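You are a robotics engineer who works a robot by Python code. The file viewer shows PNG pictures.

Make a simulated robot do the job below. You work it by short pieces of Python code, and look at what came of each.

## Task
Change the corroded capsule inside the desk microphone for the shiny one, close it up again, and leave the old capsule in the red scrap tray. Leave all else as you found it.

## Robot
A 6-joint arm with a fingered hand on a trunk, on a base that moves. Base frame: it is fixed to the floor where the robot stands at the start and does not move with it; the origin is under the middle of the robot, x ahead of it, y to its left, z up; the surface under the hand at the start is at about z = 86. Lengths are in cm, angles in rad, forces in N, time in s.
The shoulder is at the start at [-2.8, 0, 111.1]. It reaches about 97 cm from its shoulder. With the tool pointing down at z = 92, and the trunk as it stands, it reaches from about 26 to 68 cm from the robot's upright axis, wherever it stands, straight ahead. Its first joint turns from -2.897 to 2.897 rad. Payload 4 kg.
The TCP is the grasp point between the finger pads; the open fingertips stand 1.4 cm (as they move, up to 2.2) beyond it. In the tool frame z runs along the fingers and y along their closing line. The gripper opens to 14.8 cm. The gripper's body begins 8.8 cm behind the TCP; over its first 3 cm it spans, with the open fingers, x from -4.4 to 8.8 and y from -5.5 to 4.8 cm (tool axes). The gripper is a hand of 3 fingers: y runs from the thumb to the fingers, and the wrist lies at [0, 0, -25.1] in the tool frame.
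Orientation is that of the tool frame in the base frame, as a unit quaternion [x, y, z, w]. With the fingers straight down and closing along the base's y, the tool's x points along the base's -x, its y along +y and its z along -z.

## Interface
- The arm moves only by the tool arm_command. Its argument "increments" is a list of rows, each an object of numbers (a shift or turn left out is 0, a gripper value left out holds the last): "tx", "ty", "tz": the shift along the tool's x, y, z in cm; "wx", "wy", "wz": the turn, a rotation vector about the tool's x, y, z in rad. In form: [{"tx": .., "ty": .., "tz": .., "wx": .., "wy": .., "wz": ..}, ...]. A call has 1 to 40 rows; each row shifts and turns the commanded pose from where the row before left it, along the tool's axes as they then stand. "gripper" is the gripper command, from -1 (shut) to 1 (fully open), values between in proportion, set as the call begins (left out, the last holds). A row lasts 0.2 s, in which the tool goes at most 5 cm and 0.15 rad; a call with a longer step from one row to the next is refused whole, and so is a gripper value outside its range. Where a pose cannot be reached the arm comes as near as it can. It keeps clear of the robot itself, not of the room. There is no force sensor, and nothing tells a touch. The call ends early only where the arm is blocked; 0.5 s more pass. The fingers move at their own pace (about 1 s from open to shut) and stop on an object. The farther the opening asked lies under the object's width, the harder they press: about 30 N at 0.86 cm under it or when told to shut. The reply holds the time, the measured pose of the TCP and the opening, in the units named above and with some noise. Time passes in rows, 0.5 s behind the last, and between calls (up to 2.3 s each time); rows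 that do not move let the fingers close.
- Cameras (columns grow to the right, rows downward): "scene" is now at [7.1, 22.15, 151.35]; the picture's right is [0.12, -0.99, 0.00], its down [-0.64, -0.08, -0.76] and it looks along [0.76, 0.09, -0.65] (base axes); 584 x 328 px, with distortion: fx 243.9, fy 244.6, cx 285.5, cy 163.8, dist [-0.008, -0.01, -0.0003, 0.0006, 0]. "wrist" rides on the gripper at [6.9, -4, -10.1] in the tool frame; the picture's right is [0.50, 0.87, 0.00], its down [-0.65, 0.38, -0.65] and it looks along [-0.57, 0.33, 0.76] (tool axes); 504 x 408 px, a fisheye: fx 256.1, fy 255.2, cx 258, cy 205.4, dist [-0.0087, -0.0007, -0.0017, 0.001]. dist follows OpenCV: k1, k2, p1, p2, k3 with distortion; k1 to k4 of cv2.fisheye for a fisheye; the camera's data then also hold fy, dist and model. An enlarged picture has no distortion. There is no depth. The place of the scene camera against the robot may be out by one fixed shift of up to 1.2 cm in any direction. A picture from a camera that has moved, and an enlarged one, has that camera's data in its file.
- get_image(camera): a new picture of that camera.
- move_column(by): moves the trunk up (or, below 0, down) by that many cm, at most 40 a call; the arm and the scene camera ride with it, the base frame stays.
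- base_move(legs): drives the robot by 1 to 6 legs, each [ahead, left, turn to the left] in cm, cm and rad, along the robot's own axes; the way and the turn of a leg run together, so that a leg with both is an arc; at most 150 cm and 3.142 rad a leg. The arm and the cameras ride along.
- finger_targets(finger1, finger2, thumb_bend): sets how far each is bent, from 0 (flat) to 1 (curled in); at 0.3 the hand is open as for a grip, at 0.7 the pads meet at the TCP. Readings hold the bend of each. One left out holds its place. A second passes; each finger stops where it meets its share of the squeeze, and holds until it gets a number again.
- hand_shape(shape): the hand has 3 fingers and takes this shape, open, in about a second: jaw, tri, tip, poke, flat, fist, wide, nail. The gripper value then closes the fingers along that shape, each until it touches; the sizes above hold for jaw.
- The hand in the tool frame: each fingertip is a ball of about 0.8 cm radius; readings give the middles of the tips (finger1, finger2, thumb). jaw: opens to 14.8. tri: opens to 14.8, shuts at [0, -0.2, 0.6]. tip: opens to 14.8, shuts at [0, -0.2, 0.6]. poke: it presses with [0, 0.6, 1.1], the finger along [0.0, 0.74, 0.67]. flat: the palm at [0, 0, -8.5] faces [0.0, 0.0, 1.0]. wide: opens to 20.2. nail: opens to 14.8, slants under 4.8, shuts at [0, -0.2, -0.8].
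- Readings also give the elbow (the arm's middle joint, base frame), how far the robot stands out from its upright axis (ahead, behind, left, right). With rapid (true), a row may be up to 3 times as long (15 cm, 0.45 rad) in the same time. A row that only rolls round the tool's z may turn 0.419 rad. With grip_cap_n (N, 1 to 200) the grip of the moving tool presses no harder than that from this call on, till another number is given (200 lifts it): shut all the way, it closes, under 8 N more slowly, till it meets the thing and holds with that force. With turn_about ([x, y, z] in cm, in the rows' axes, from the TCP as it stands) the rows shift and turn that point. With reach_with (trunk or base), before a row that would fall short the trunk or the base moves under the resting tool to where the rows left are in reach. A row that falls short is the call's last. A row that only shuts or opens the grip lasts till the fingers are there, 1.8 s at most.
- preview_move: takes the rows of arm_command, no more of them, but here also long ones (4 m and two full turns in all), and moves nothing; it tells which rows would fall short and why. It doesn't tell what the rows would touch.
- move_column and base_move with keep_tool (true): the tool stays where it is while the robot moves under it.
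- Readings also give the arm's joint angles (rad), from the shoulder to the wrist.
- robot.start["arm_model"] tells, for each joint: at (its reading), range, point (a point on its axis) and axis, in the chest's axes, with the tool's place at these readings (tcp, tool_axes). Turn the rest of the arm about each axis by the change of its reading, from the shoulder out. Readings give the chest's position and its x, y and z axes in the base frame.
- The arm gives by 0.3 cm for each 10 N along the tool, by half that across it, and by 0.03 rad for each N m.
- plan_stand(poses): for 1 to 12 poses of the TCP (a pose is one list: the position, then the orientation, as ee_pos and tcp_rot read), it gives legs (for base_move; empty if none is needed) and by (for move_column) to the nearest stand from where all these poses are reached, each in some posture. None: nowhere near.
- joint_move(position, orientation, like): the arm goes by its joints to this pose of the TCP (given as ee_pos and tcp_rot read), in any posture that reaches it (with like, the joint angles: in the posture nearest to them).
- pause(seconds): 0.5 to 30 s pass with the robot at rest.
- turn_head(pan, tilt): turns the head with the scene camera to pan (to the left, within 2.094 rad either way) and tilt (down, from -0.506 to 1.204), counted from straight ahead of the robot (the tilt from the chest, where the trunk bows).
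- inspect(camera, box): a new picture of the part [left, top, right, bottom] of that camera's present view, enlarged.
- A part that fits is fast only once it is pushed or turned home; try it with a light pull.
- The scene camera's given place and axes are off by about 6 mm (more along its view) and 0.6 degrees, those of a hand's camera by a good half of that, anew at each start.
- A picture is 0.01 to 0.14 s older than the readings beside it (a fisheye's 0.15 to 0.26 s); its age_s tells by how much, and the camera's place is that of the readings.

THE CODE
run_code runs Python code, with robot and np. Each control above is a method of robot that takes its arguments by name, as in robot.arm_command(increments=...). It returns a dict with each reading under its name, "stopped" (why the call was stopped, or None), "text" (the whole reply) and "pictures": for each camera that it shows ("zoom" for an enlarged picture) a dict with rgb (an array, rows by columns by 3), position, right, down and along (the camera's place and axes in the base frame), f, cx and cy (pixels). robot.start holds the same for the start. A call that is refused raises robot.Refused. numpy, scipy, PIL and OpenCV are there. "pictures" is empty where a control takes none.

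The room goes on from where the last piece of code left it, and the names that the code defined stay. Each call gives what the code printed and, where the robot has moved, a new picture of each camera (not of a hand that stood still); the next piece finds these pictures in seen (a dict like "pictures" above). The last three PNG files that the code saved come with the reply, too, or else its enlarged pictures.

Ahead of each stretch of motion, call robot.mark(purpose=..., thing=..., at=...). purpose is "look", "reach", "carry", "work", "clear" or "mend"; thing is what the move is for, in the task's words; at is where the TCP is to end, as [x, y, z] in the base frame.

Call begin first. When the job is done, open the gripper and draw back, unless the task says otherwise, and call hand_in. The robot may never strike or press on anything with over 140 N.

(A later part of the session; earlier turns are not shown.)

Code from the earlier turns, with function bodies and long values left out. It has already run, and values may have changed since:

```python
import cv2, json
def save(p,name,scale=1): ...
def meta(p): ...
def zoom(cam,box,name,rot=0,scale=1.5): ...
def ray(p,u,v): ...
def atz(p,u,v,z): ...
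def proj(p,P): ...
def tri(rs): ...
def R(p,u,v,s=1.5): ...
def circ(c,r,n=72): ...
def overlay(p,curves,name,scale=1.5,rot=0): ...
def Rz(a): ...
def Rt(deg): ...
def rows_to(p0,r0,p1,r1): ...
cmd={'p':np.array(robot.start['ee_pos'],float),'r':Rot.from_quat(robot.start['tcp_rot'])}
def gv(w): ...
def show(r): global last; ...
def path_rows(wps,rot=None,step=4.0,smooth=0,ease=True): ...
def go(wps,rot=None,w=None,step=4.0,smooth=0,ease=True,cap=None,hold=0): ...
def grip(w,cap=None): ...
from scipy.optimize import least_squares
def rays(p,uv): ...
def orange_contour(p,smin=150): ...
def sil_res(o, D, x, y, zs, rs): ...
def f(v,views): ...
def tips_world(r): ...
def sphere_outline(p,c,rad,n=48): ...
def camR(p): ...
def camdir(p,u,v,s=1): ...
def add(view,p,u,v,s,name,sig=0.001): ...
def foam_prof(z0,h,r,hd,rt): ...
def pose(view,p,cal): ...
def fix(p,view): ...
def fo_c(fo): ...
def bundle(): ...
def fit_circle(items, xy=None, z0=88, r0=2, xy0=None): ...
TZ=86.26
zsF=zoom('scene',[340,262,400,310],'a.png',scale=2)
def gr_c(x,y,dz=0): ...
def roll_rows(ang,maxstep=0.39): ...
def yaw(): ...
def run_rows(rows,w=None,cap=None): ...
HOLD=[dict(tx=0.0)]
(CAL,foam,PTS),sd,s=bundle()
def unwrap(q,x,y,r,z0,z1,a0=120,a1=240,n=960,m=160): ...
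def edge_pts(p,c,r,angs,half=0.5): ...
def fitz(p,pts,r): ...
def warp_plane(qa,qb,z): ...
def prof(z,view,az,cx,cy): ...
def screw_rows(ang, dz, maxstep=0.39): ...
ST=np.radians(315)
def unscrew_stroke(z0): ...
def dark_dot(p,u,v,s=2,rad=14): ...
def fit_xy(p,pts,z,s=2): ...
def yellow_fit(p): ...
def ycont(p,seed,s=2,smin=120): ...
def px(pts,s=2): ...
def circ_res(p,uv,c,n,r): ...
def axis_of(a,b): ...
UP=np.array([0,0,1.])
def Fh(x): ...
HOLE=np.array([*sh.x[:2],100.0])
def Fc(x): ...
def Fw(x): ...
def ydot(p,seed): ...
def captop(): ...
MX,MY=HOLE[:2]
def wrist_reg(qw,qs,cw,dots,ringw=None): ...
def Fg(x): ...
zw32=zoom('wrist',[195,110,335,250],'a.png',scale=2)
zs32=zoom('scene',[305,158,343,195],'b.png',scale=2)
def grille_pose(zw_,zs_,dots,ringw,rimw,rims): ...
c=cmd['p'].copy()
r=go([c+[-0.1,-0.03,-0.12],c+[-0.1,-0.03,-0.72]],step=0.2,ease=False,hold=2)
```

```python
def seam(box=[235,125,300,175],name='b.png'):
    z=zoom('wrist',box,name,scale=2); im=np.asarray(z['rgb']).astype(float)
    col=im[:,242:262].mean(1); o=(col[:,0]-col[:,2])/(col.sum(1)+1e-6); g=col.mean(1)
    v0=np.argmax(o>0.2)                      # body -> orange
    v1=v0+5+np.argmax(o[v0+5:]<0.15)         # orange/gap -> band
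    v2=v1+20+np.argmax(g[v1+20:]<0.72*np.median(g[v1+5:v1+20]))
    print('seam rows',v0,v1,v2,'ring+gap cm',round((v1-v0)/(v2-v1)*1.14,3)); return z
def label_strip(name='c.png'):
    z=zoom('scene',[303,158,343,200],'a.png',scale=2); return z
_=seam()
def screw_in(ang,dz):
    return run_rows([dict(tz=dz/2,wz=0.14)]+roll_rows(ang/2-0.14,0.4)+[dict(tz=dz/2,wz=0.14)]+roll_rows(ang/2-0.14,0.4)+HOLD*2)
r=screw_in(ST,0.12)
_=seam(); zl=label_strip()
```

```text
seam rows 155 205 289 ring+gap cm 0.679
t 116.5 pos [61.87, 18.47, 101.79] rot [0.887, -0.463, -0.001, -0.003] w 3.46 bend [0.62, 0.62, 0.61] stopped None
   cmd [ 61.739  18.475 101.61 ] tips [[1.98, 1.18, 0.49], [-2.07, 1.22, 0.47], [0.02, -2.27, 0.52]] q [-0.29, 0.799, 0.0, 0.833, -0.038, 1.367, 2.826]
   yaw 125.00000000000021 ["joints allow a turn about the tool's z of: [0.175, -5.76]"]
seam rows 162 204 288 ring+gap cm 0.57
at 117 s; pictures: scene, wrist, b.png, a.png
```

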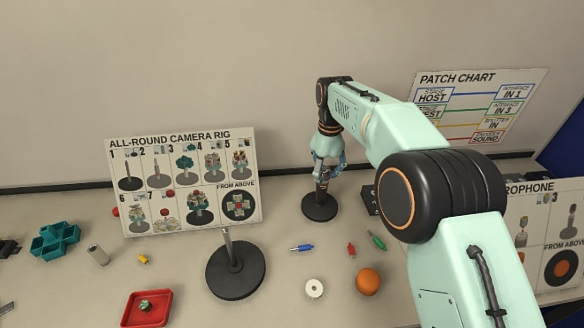

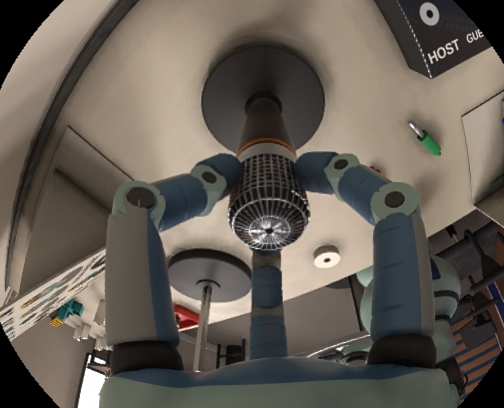

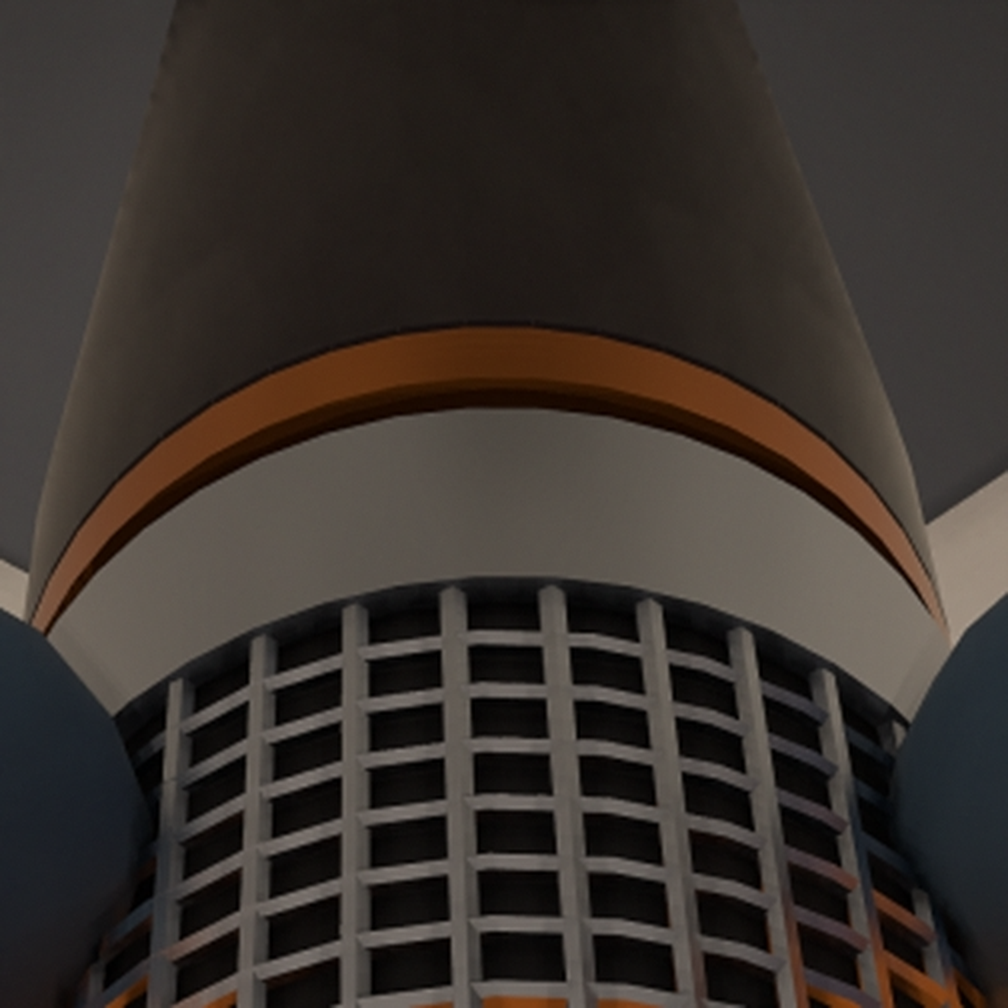

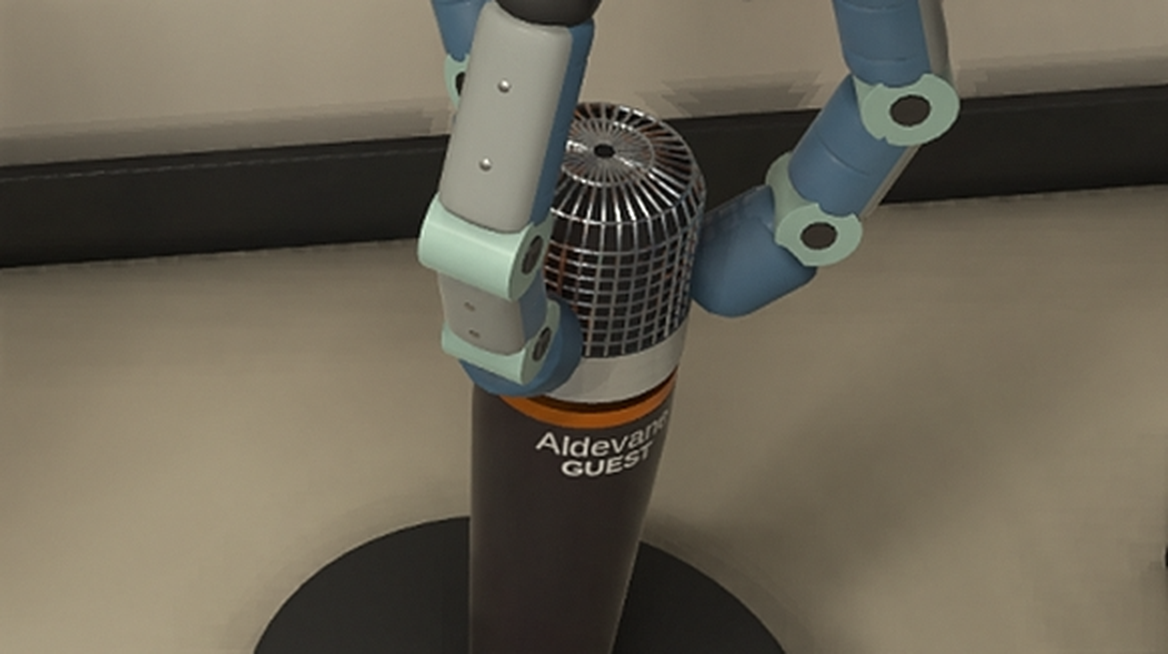

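```python
def screw_stroke(ang,z0,back=ST,cap=20):
    robot.mark(purpose='work',thing='grille of the desk microphone',at=[MX,MY,z0-0.1])
    dz=cmd['p'][2]-z0
    run_rows([dict(tz=float(dz))]+HOLD+roll_rows(-back,0.41),w=5.6)
    grip(0,cap=cap)
    return screw_in(ang,0.12*ang/ST)
r=screw_stroke(ST,101.75); z=seam()
```

```text
t 120.2 pos [61.61, 18.43, 101.66] rot [-0.644, 0.765, 0.0, -0.001] w 5.64 bend [0.55, 0.55, 0.55] stopped None
   cmd [ 61.739  18.475 101.75 ] tips [[3.13, 1.74, 0.66], [-3.24, 1.77, 0.61], [0.01, -3.65, 0.58]] q [-0.291, 0.803, 0.0, 0.829, -0.044, 1.374, -2.672]
   yaw 80.0000000000002 ["joints allow a turn about the tool's z of: [5.585, -0.349]"]
t 121.7 pos [61.7, 18.4, 101.59] rot [-0.642, 0.767, 0.001, -0.002] w 3.58 bend [0.62, 0.61, 0.6] stopped None
   cmd [ 61.739  18.475 101.75 ] tips [[1.97, 1.24, 0.54], [-2.2, 1.18, 0.59], [0.06, -2.4, 0.49]] q [-0.291, 0.803, 0.0, 0.829, -0.044, 1.374, -2.669]
t 125.5 pos [61.72, 18.47, 101.61] rot [0.885, -0.465, -0.001, 0.0] w 3.45 bend [0.62, 0.61, 0.61] stopped None
   cmd [ 61.739  18.475 101.63 ] tips [[1.97, 1.24, 0.54], [-2.09, 1.21, 0.49], [0.06, -2.4, 0.49]] q [-0.291, 0.803, 0.0, 0.833, -0.044, 1.367, 2.836]
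   yaw 125.00000000000018 ["joints allow a turn about the tool's z of: [0.175, -5.76]"]
seam rows 177 212 296 ring+gap cm 0.475
at 125 s; pictures: scene, wrist, b.png
```

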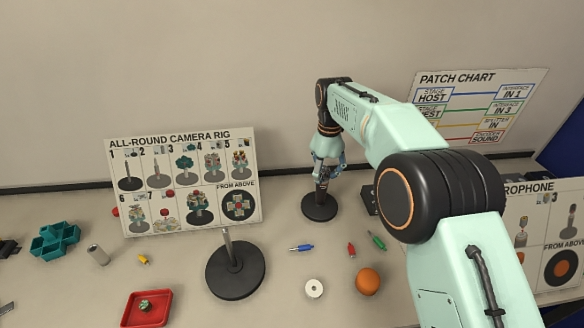

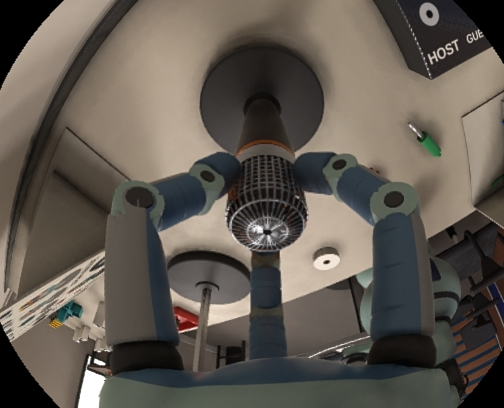

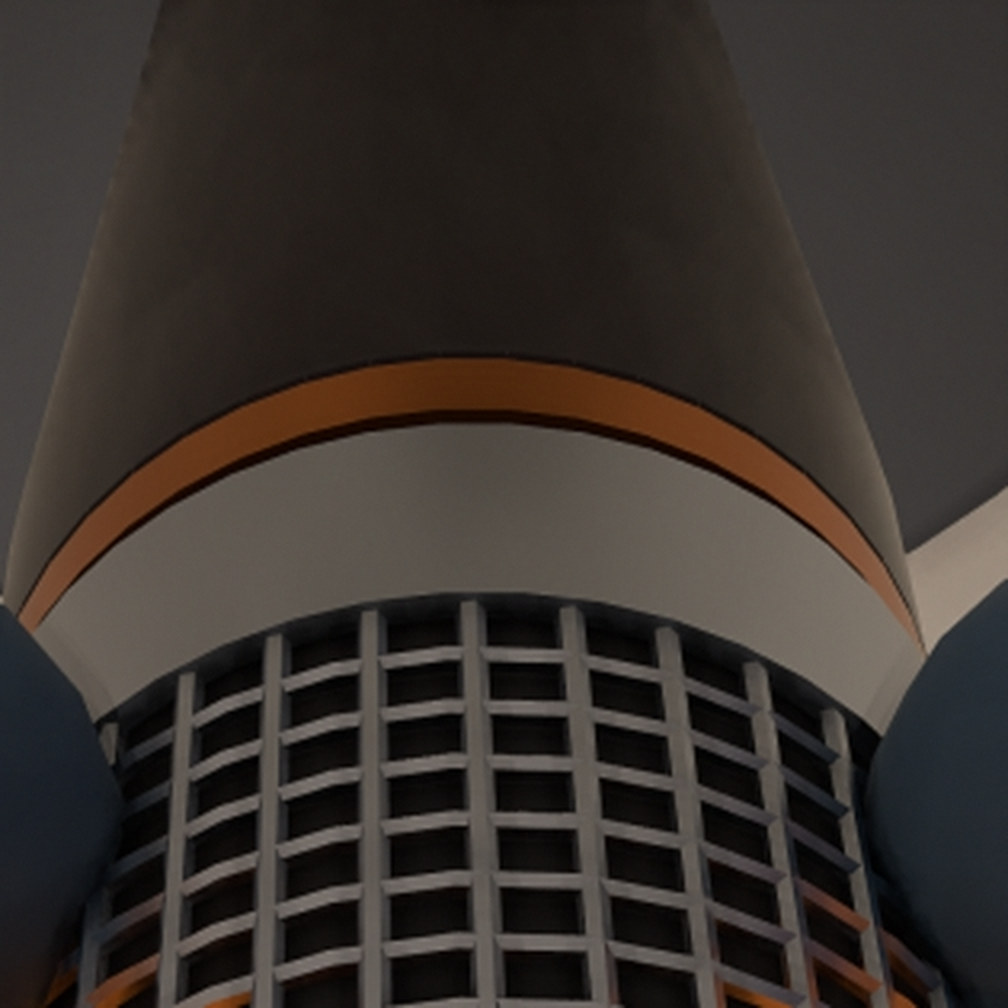

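```python
r=screw_stroke(ST,101.75); z=seam(); zl=label_strip()
```

```text
t 129.1 pos [61.73, 18.47, 101.72] rot [-0.644, 0.765, 0.001, -0.001] w 5.69 bend [0.55, 0.55, 0.55] stopped None
   cmd [ 61.739  18.475 101.75 ] tips [[3.07, 1.75, 0.61], [-3.06, 1.73, 0.64], [-0.02, -3.63, 0.66]] q [-0.291, 0.805, 0.0, 0.824, -0.042, 1.377, -2.674]
   yaw 80.00000000000017 ["joints allow a turn about the tool's z of: [5.585, -0.349]"]
t 130.6 pos [61.73, 18.45, 101.72] rot [-0.643, 0.766, 0.001, -0.002] w 3.46 bend [0.62, 0.61, 0.6] stopped None
   cmd [ 61.739  18.475 101.75 ] tips [[2.13, 1.18, 0.59], [-2.2, 1.37, 0.45], [0.08, -2.55, 0.52]] q [-0.291, 0.805, 0.0, 0.826, -0.042, 1.377, -2.67]
t 134.4 pos [61.71, 18.59, 101.47] rot [0.886, -0.464, 0.0, -0.001] w 3.4 bend [0.62, 0.62, 0.61] stopped None
   cmd [ 61.739  18.475 101.63 ] tips [[1.98, 1.18, 0.5], [-2.08, 1.18, 0.56], [-0.04, -2.34, 0.58]] q [-0.291, 0.805, 0.0, 0.831, -0.042, 1.368, 2.833]
   yaw 125.00000000000018 ["joints allow a turn about the tool's z of: [0.175, -5.76]"]
seam rows 173 199 282 ring+gap cm 0.357
at 134 s; pictures: scene, wrist, b.png, a.png
```

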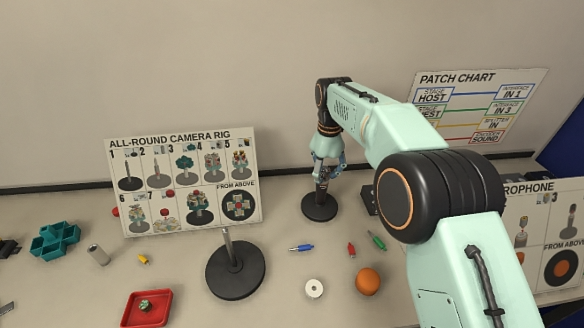

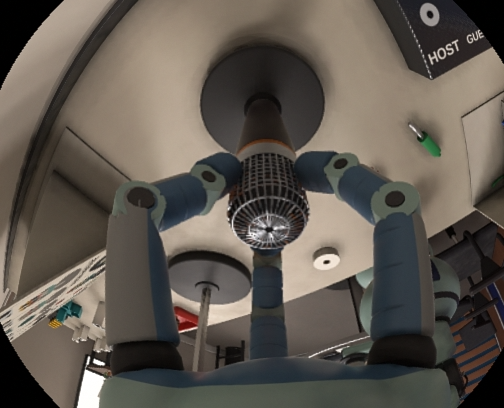

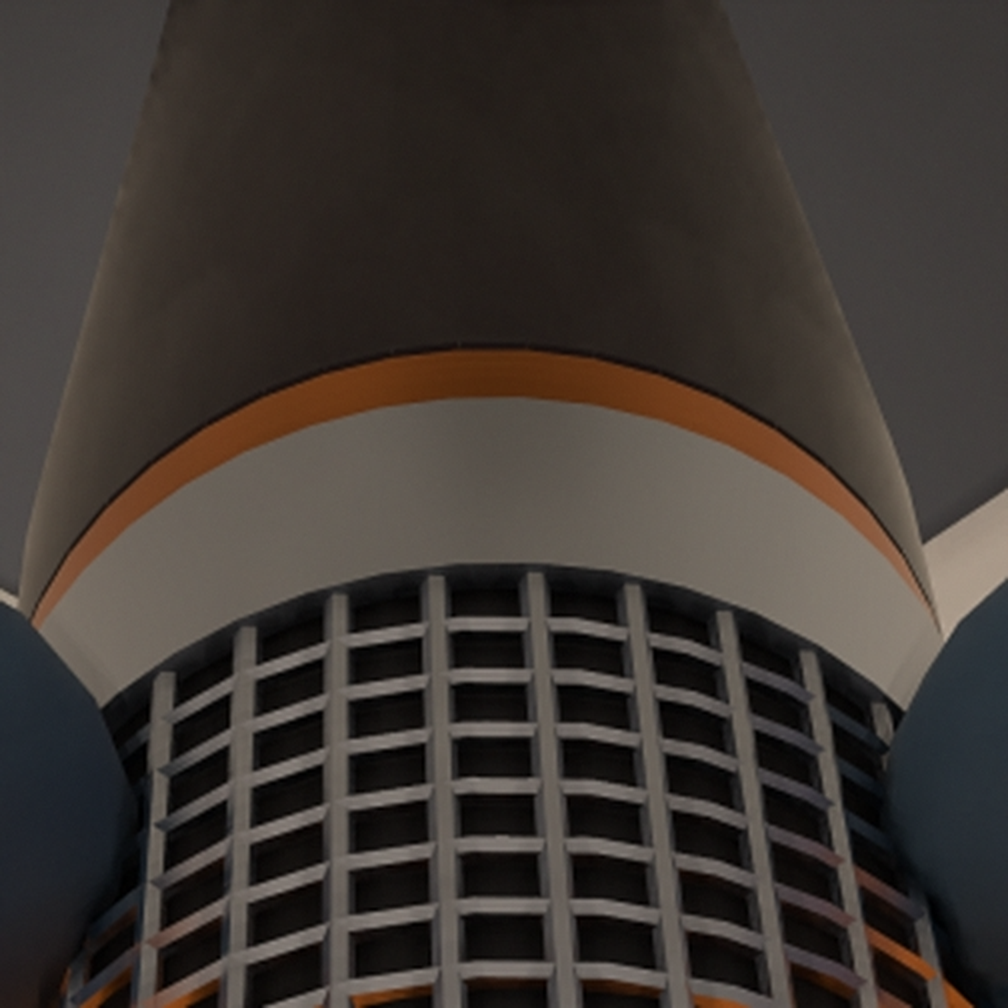

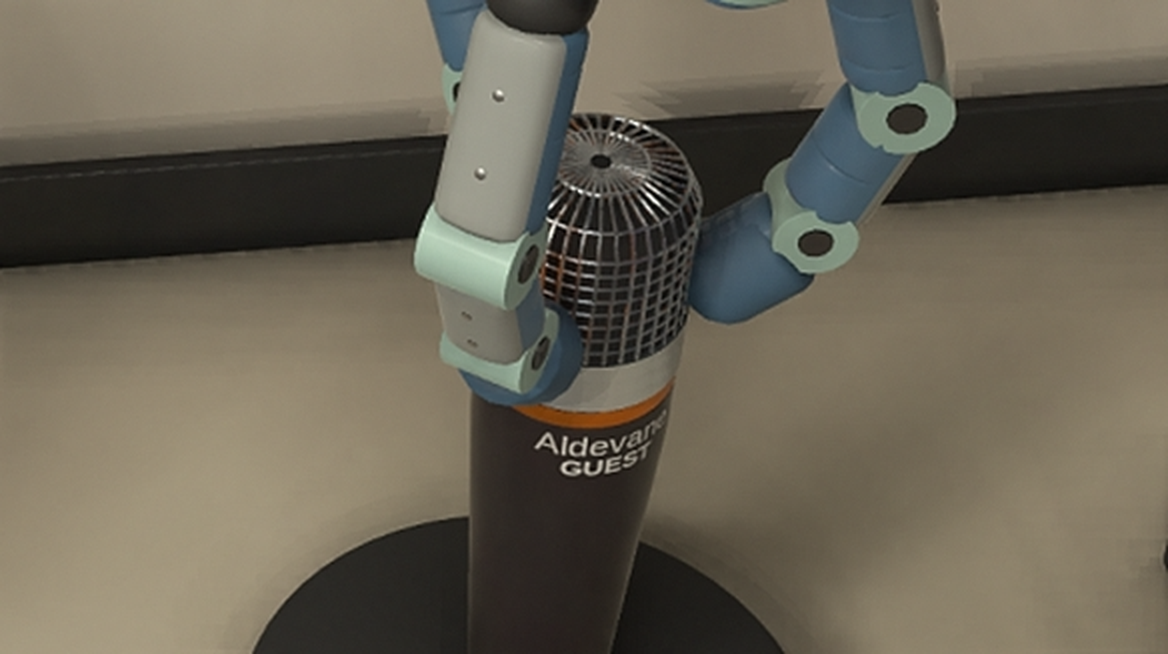

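```python
def strip(z): return unwrap(fix(z,'S'),MX,MY,1.97,97.3,98.8,a0=130,a1=225,n=760,m=60).astype(np.float32).mean(2)
REF=strip(zl)
def label_angle():
    z=zoom('scene',[303,158,343,200],'a.png',scale=2); s_=strip(z)
    t=REF[8:52,230:560]; m=cv2.matchTemplate(s_,t,cv2.TM_CCOEFF_NORMED); _,mx,_,loc=cv2.minMaxLoc(m)
    a=(loc[0]-230)/8.0; print('body turned (deg, + = anticlockwise)',a,'match',round(mx,2)); return a
r=screw_stroke(np.radians(120),101.75,cap=25); z=seam(); label_angle()
```

```text
t 137.9 pos [61.69, 18.52, 101.77] rot [-0.644, 0.765, 0.0, -0.004] w 5.76 bend [0.55, 0.55, 0.55] stopped None
   cmd [ 61.739  18.475 101.75 ] tips [[3.18, 1.77, 0.61], [-3.1, 1.82, 0.51], [0.0, -3.59, 0.59]] q [-0.291, 0.806, 0.0, 0.824, -0.044, 1.381, -2.672]
   yaw 80.00000000000017 ["joints allow a turn about the tool's z of: [5.585, -0.349]"]
t 139.7 pos [61.68, 18.47, 101.68] rot [-0.642, 0.767, 0.0, -0.003] w 3.37 bend [0.62, 0.61, 0.61] stopped None
   cmd [ 61.739  18.475 101.75 ] tips [[1.98, 1.13, 0.5], [-2.05, 1.29, 0.5], [-0.02, -2.43, 0.54]] q [-0.291, 0.806, 0.0, 0.824, -0.045, 1.377, -2.667]
t 142.7 pos [61.57, 18.5, 101.68] rot [0.339, 0.941, 0.0, -0.003] w 3.42 bend [0.62, 0.61, 0.61] stopped None
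   cmd [ 61.739  18.475 101.704] tips [[1.98, 1.13, 0.5], [-2.05, 1.29, 0.5], [0.08, -2.33, 0.55]] q [-0.291, 0.803, 0.0, 0.829, -0.038, 1.374, -0.583]
   yaw -39.999999999999844 ["joints allow a turn about the tool's z of: [3.491, -2.443]"]
seam rows 182 203 285 ring+gap cm 0.292
body turned (deg, + = anticlockwise) -0.25 match 0.99
at 143 s; pictures: scene, wrist, b.png, a.png
```

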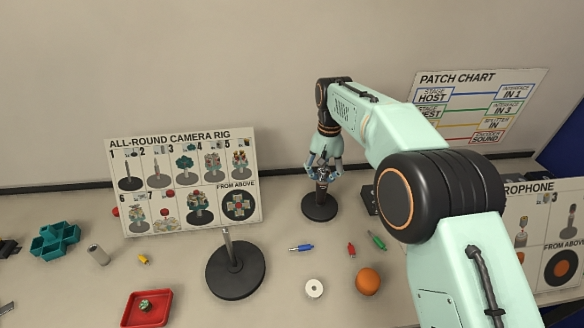

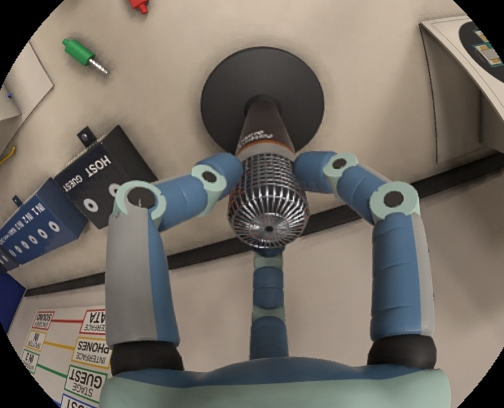

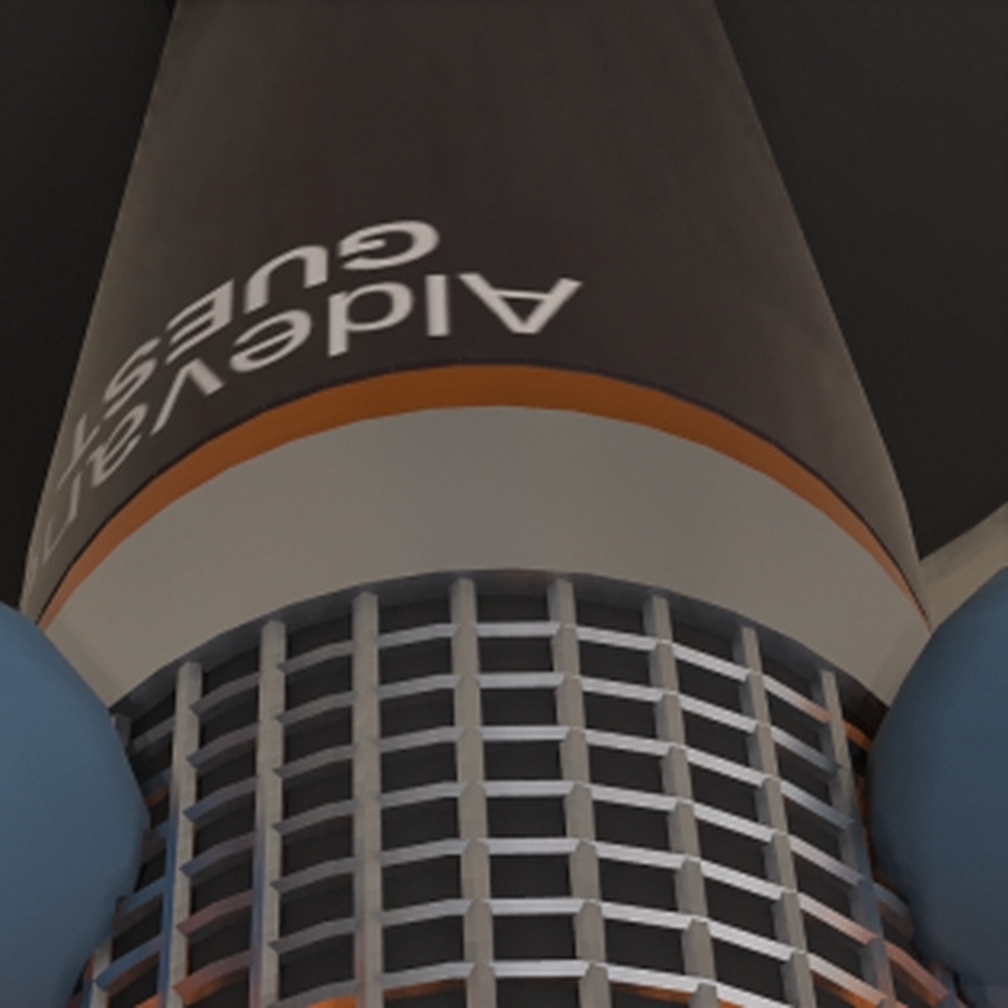

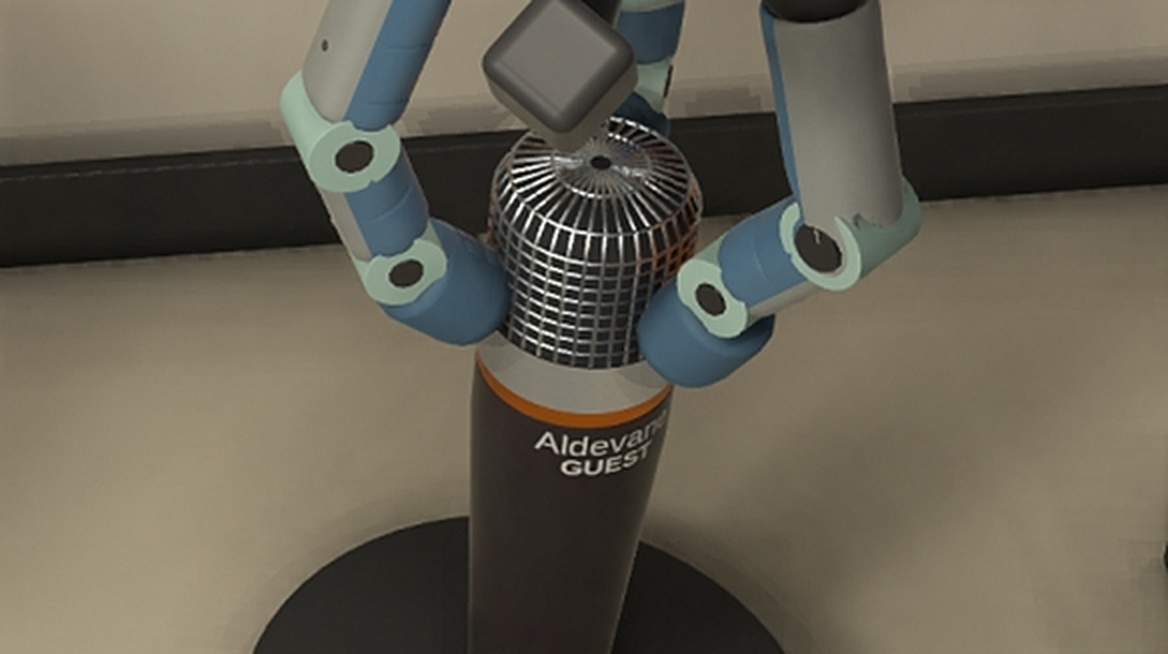

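```python
def mesh_phase():
    z=zoom('scene',[303,158,343,200],'a.png',scale=2)
    u=unwrap(fix(z,'S'),MX,MY,1.95,102.0,102.9,a0=150,a1=200,n=400,m=40).astype(np.float32).mean(2)
    p=np.percentile(u,15,axis=0); p=p-p.mean(); a=np.linspace(150,200,400)
    c=(p*np.exp(2j*np.pi*a/10)).sum(); return round(float(np.angle(c)/(2*np.pi)*10%10),1)
print('phase',mesh_phase())
r=run_rows([dict(tz=0.15,wz=0.13),dict(wz=0.14),dict(wz=0.13)]+HOLD); a=label_angle(); print('phase',mesh_phase()); z=seam()
```

```text
phase 4.1
t 144.3 pos [61.64, 18.39, 101.64] rot [0.519, 0.855, 0.002, -0.001] w 3.44 bend [0.62, 0.62, 0.61] stopped None
   cmd [ 61.739  18.475 101.554] tips [[2.07, 1.11, 0.51], [-2.02, 1.51, 0.49], [0.04, -2.22, 0.53]] q [-0.29, 0.798, 0.0, 0.845, -0.038, 1.36, -0.185]
   yaw -62.918311805232776 ["joints allow a turn about the tool's z of: [3.142, -2.793]"]
body turned (deg, + = anticlockwise) -0.25 match 0.97
phase 4.4
seam rows 183 204 287 ring+gap cm 0.288
at 144 s; pictures: scene, wrist, a.png, b.png
```

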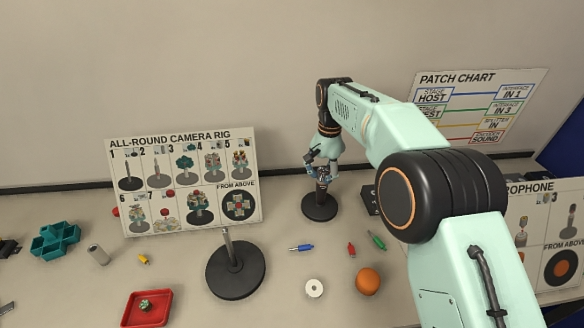

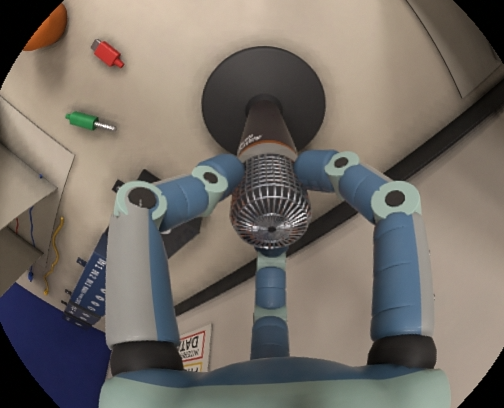

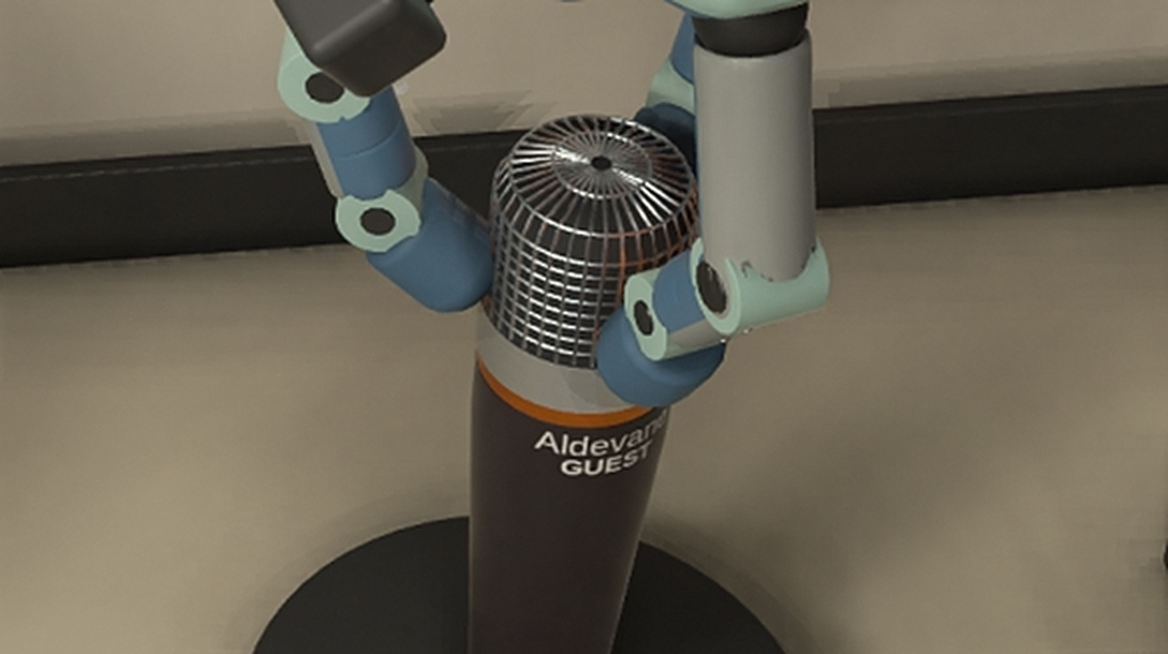

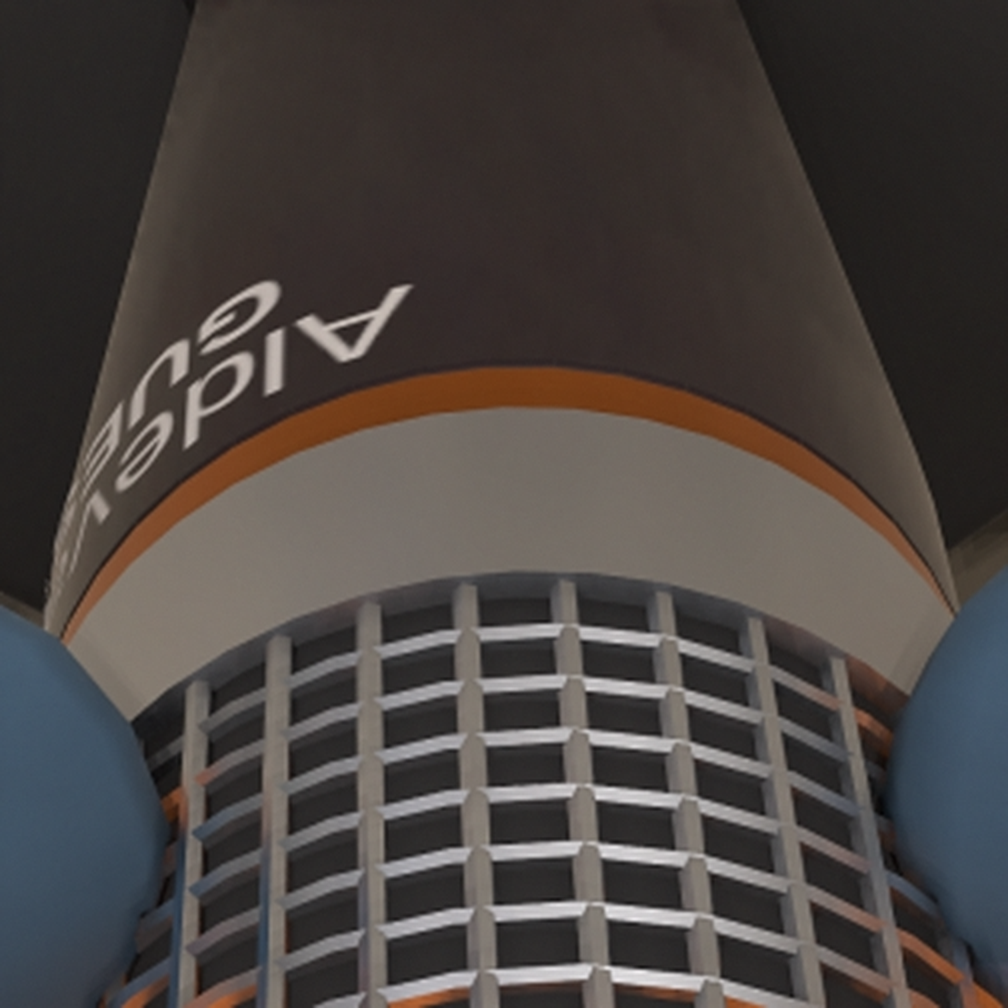

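```python
r=run_rows([dict(wz=0.13),dict(wz=0.132)]+HOLD); a=label_angle(); print('phase',mesh_phase()); z=seam()
```

```text
t 145.1 pos [61.51, 18.63, 101.48] rot [0.625, 0.78, -0.003, -0.003] w 3.48 bend [0.62, 0.62, 0.61] stopped None
   cmd [ 61.739  18.475 101.554] tips [[2.01, 1.15, 0.49], [-1.68, 1.84, 0.39], [0.04, -2.22, 0.53]] q [-0.293, 0.806, 0.0, 0.827, -0.042, 1.375, 0.079]
   yaw -77.92980603766034 ["joints allow a turn about the tool's z of: [2.793, -2.967]"]
body turned (deg, + = anticlockwise) -0.125 match 0.96
phase 5.1
seam rows 191 212 295 ring+gap cm 0.288
at 145 s; pictures: scene, wrist, a.png, b.png
```

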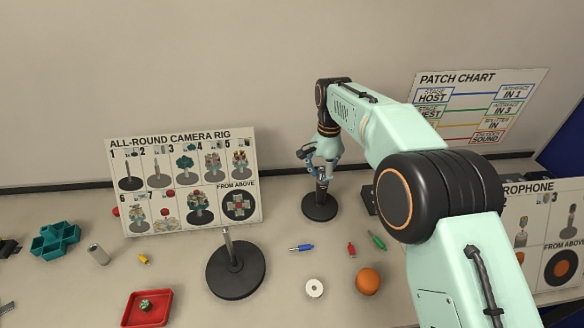

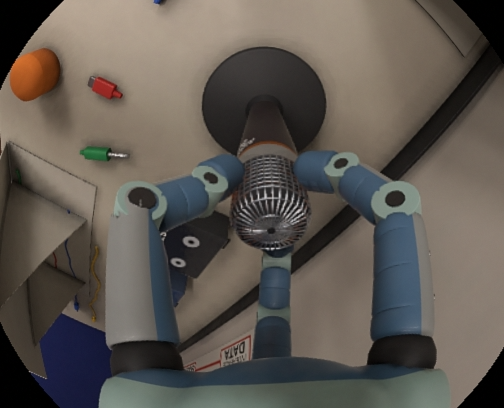

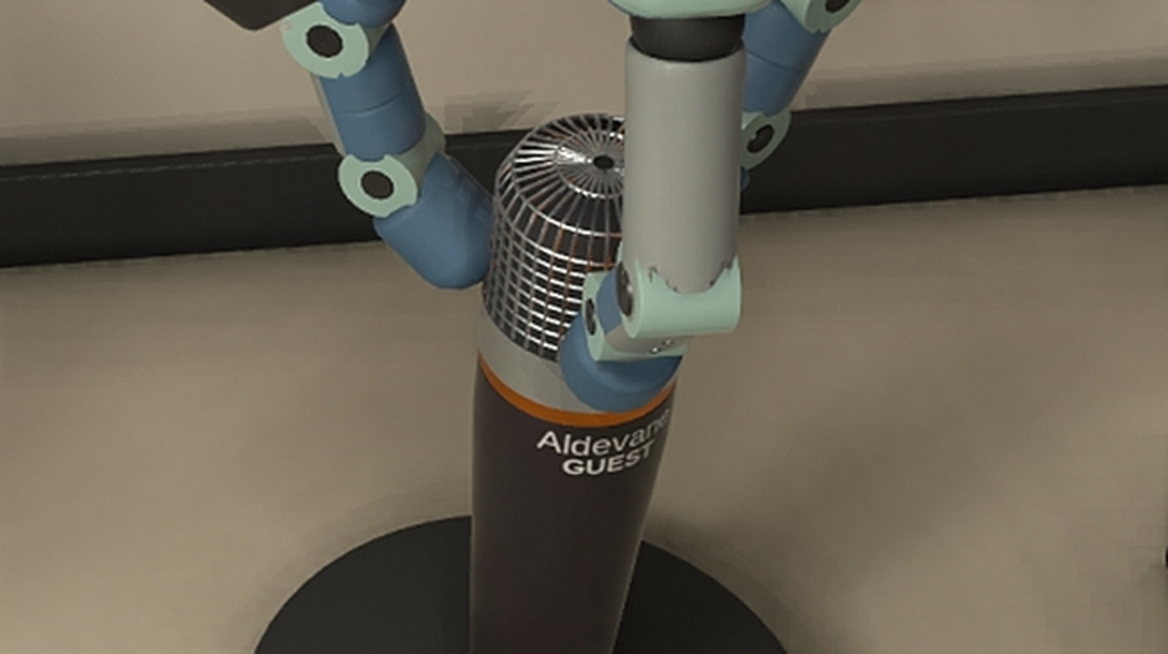

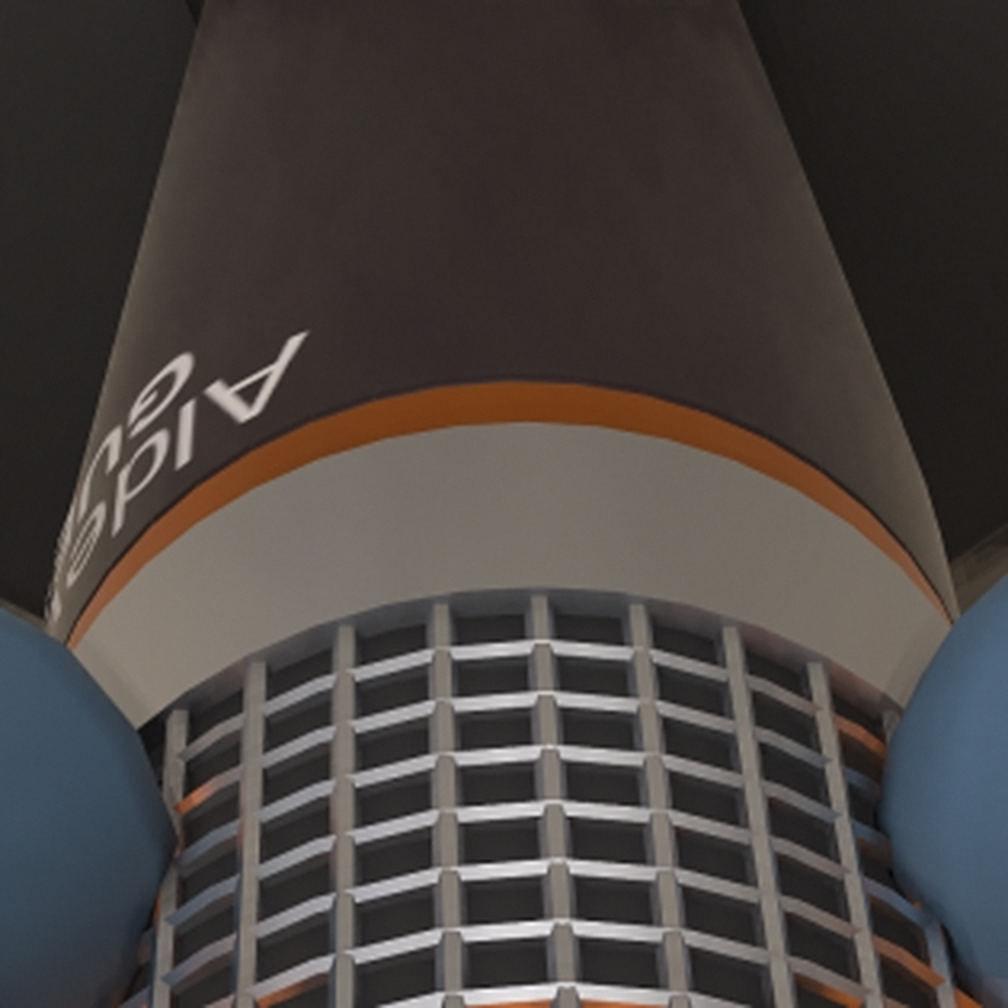

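```python
z_prev=z
r=run_rows([dict(wz=0.13),dict(wz=0.132)]+HOLD); a=label_angle(); print('phase',mesh_phase()); z=seam()
```

```text
t 146.2 pos [61.92, 18.63, 101.68] rot [0.722, 0.692, 0.0, 0.0] w 3.46 bend [0.65, 0.59, 0.61] stopped None
   cmd [ 61.739  18.475 101.554] tips [[1.52, 1.27, 0.41], [-2.29, 1.89, 0.51], [0.06, -2.08, 0.36]] q [-0.293, 0.81, 0.0, 0.82, -0.045, 1.372, 0.34]
   yaw -92.94130027008791 ["joints allow a turn about the tool's z of: [2.618, -3.316]"]
body turned (deg, + = anticlockwise) 7.125 match 0.31
phase 6.4
seam rows 245 268 353 ring+gap cm 0.308
at 146 s; pictures: scene, wrist, a.png, b.png
```

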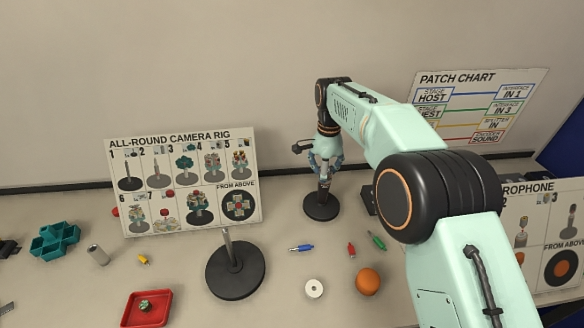

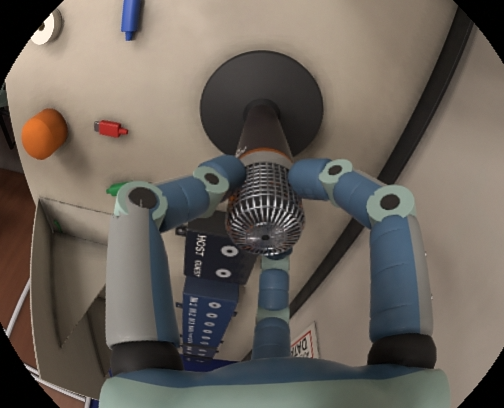

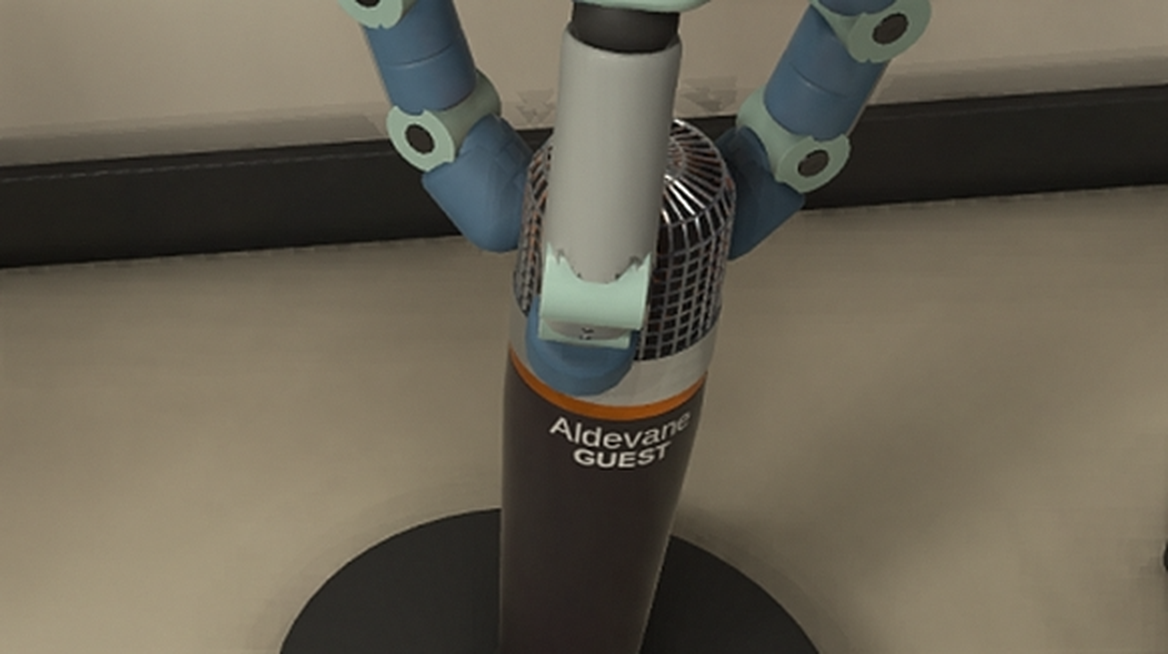

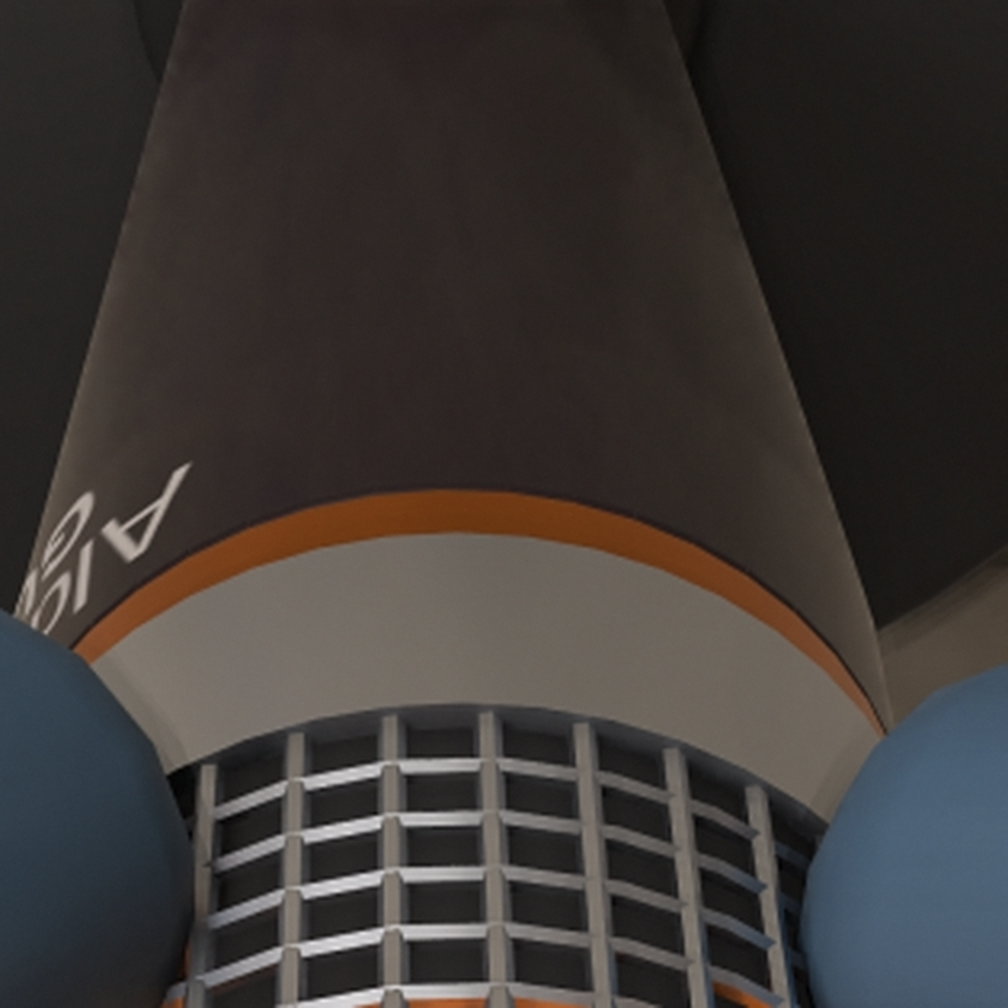

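```python
robot.mark(purpose='clear',thing='grille of the desk microphone',at=[MX,MY,108])
r=grip(7.6)
z=seam(box=[225,125,310,185],name='c.png')
qF=fix(zsF,'S'); D=rays(qF,orange_contour(zsF,130)); zs_,rs_=foam_prof(TZ,*foam[3:])
sf=least_squares(lambda v:sil_res(np.array(qF['position']),D,v[0],v[1],zs_,rs_),[37.5,6],loss='soft_l1',f_scale=0.05); FP=sf.x; print('foam at',FP,np.std(sf.fun))
robot.mark(purpose='reach',thing='orange foam cover of the desk microphone',at=[FP[0],FP[1],88.6])
c=cmd['p'].copy()
r=go([c+[0,0,8],(48,11.5,108),(FP[0],FP[1],99),(FP[0],FP[1],88.6)],rot=Rt(-40),step=3.6,smooth=2,hold=2); rd20=r
zw34=zoom('wrist',[150,110,370,330],'a.png',scale=2)
zs34=zoom('scene',[303,158,347,204],'b.png',scale=2)
```

```text
t 147.6 pos [61.68, 18.48, 101.59] rot [0.724, 0.69, -0.002, -0.001] w 7.6 bend [0.5, 0.49, 0.5] stopped None
   cmd [ 61.739  18.475 101.554] tips [[4.01, 2.33, 0.59], [-4.0, 2.28, 0.6], [0.05, -4.54, 0.62]] q [-0.291, 0.806, 0.0, 0.827, -0.04, 1.372, 0.349]
seam rows 241 259 325 ring+gap cm 0.311
foam at [37.621  5.785] 0.02275478430088419
t 151.1 pos [37.55, 5.58, 88.62] rot [0.342, 0.94, 0.002, -0.002] w 7.6 bend [0.5, 0.49, 0.5] stopped None
   cmd [37.621  5.785 88.6  ] tips [[4.01, 2.33, 0.59], [-4.0, 2.28, 0.6], [0.05, -4.58, 0.58]] q [-0.138, 0.349, 0.0, 2.152, -0.031, 0.496, -0.709]
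at 151 s; pictures: scene, wrist, c.png, a.png, b.png
```

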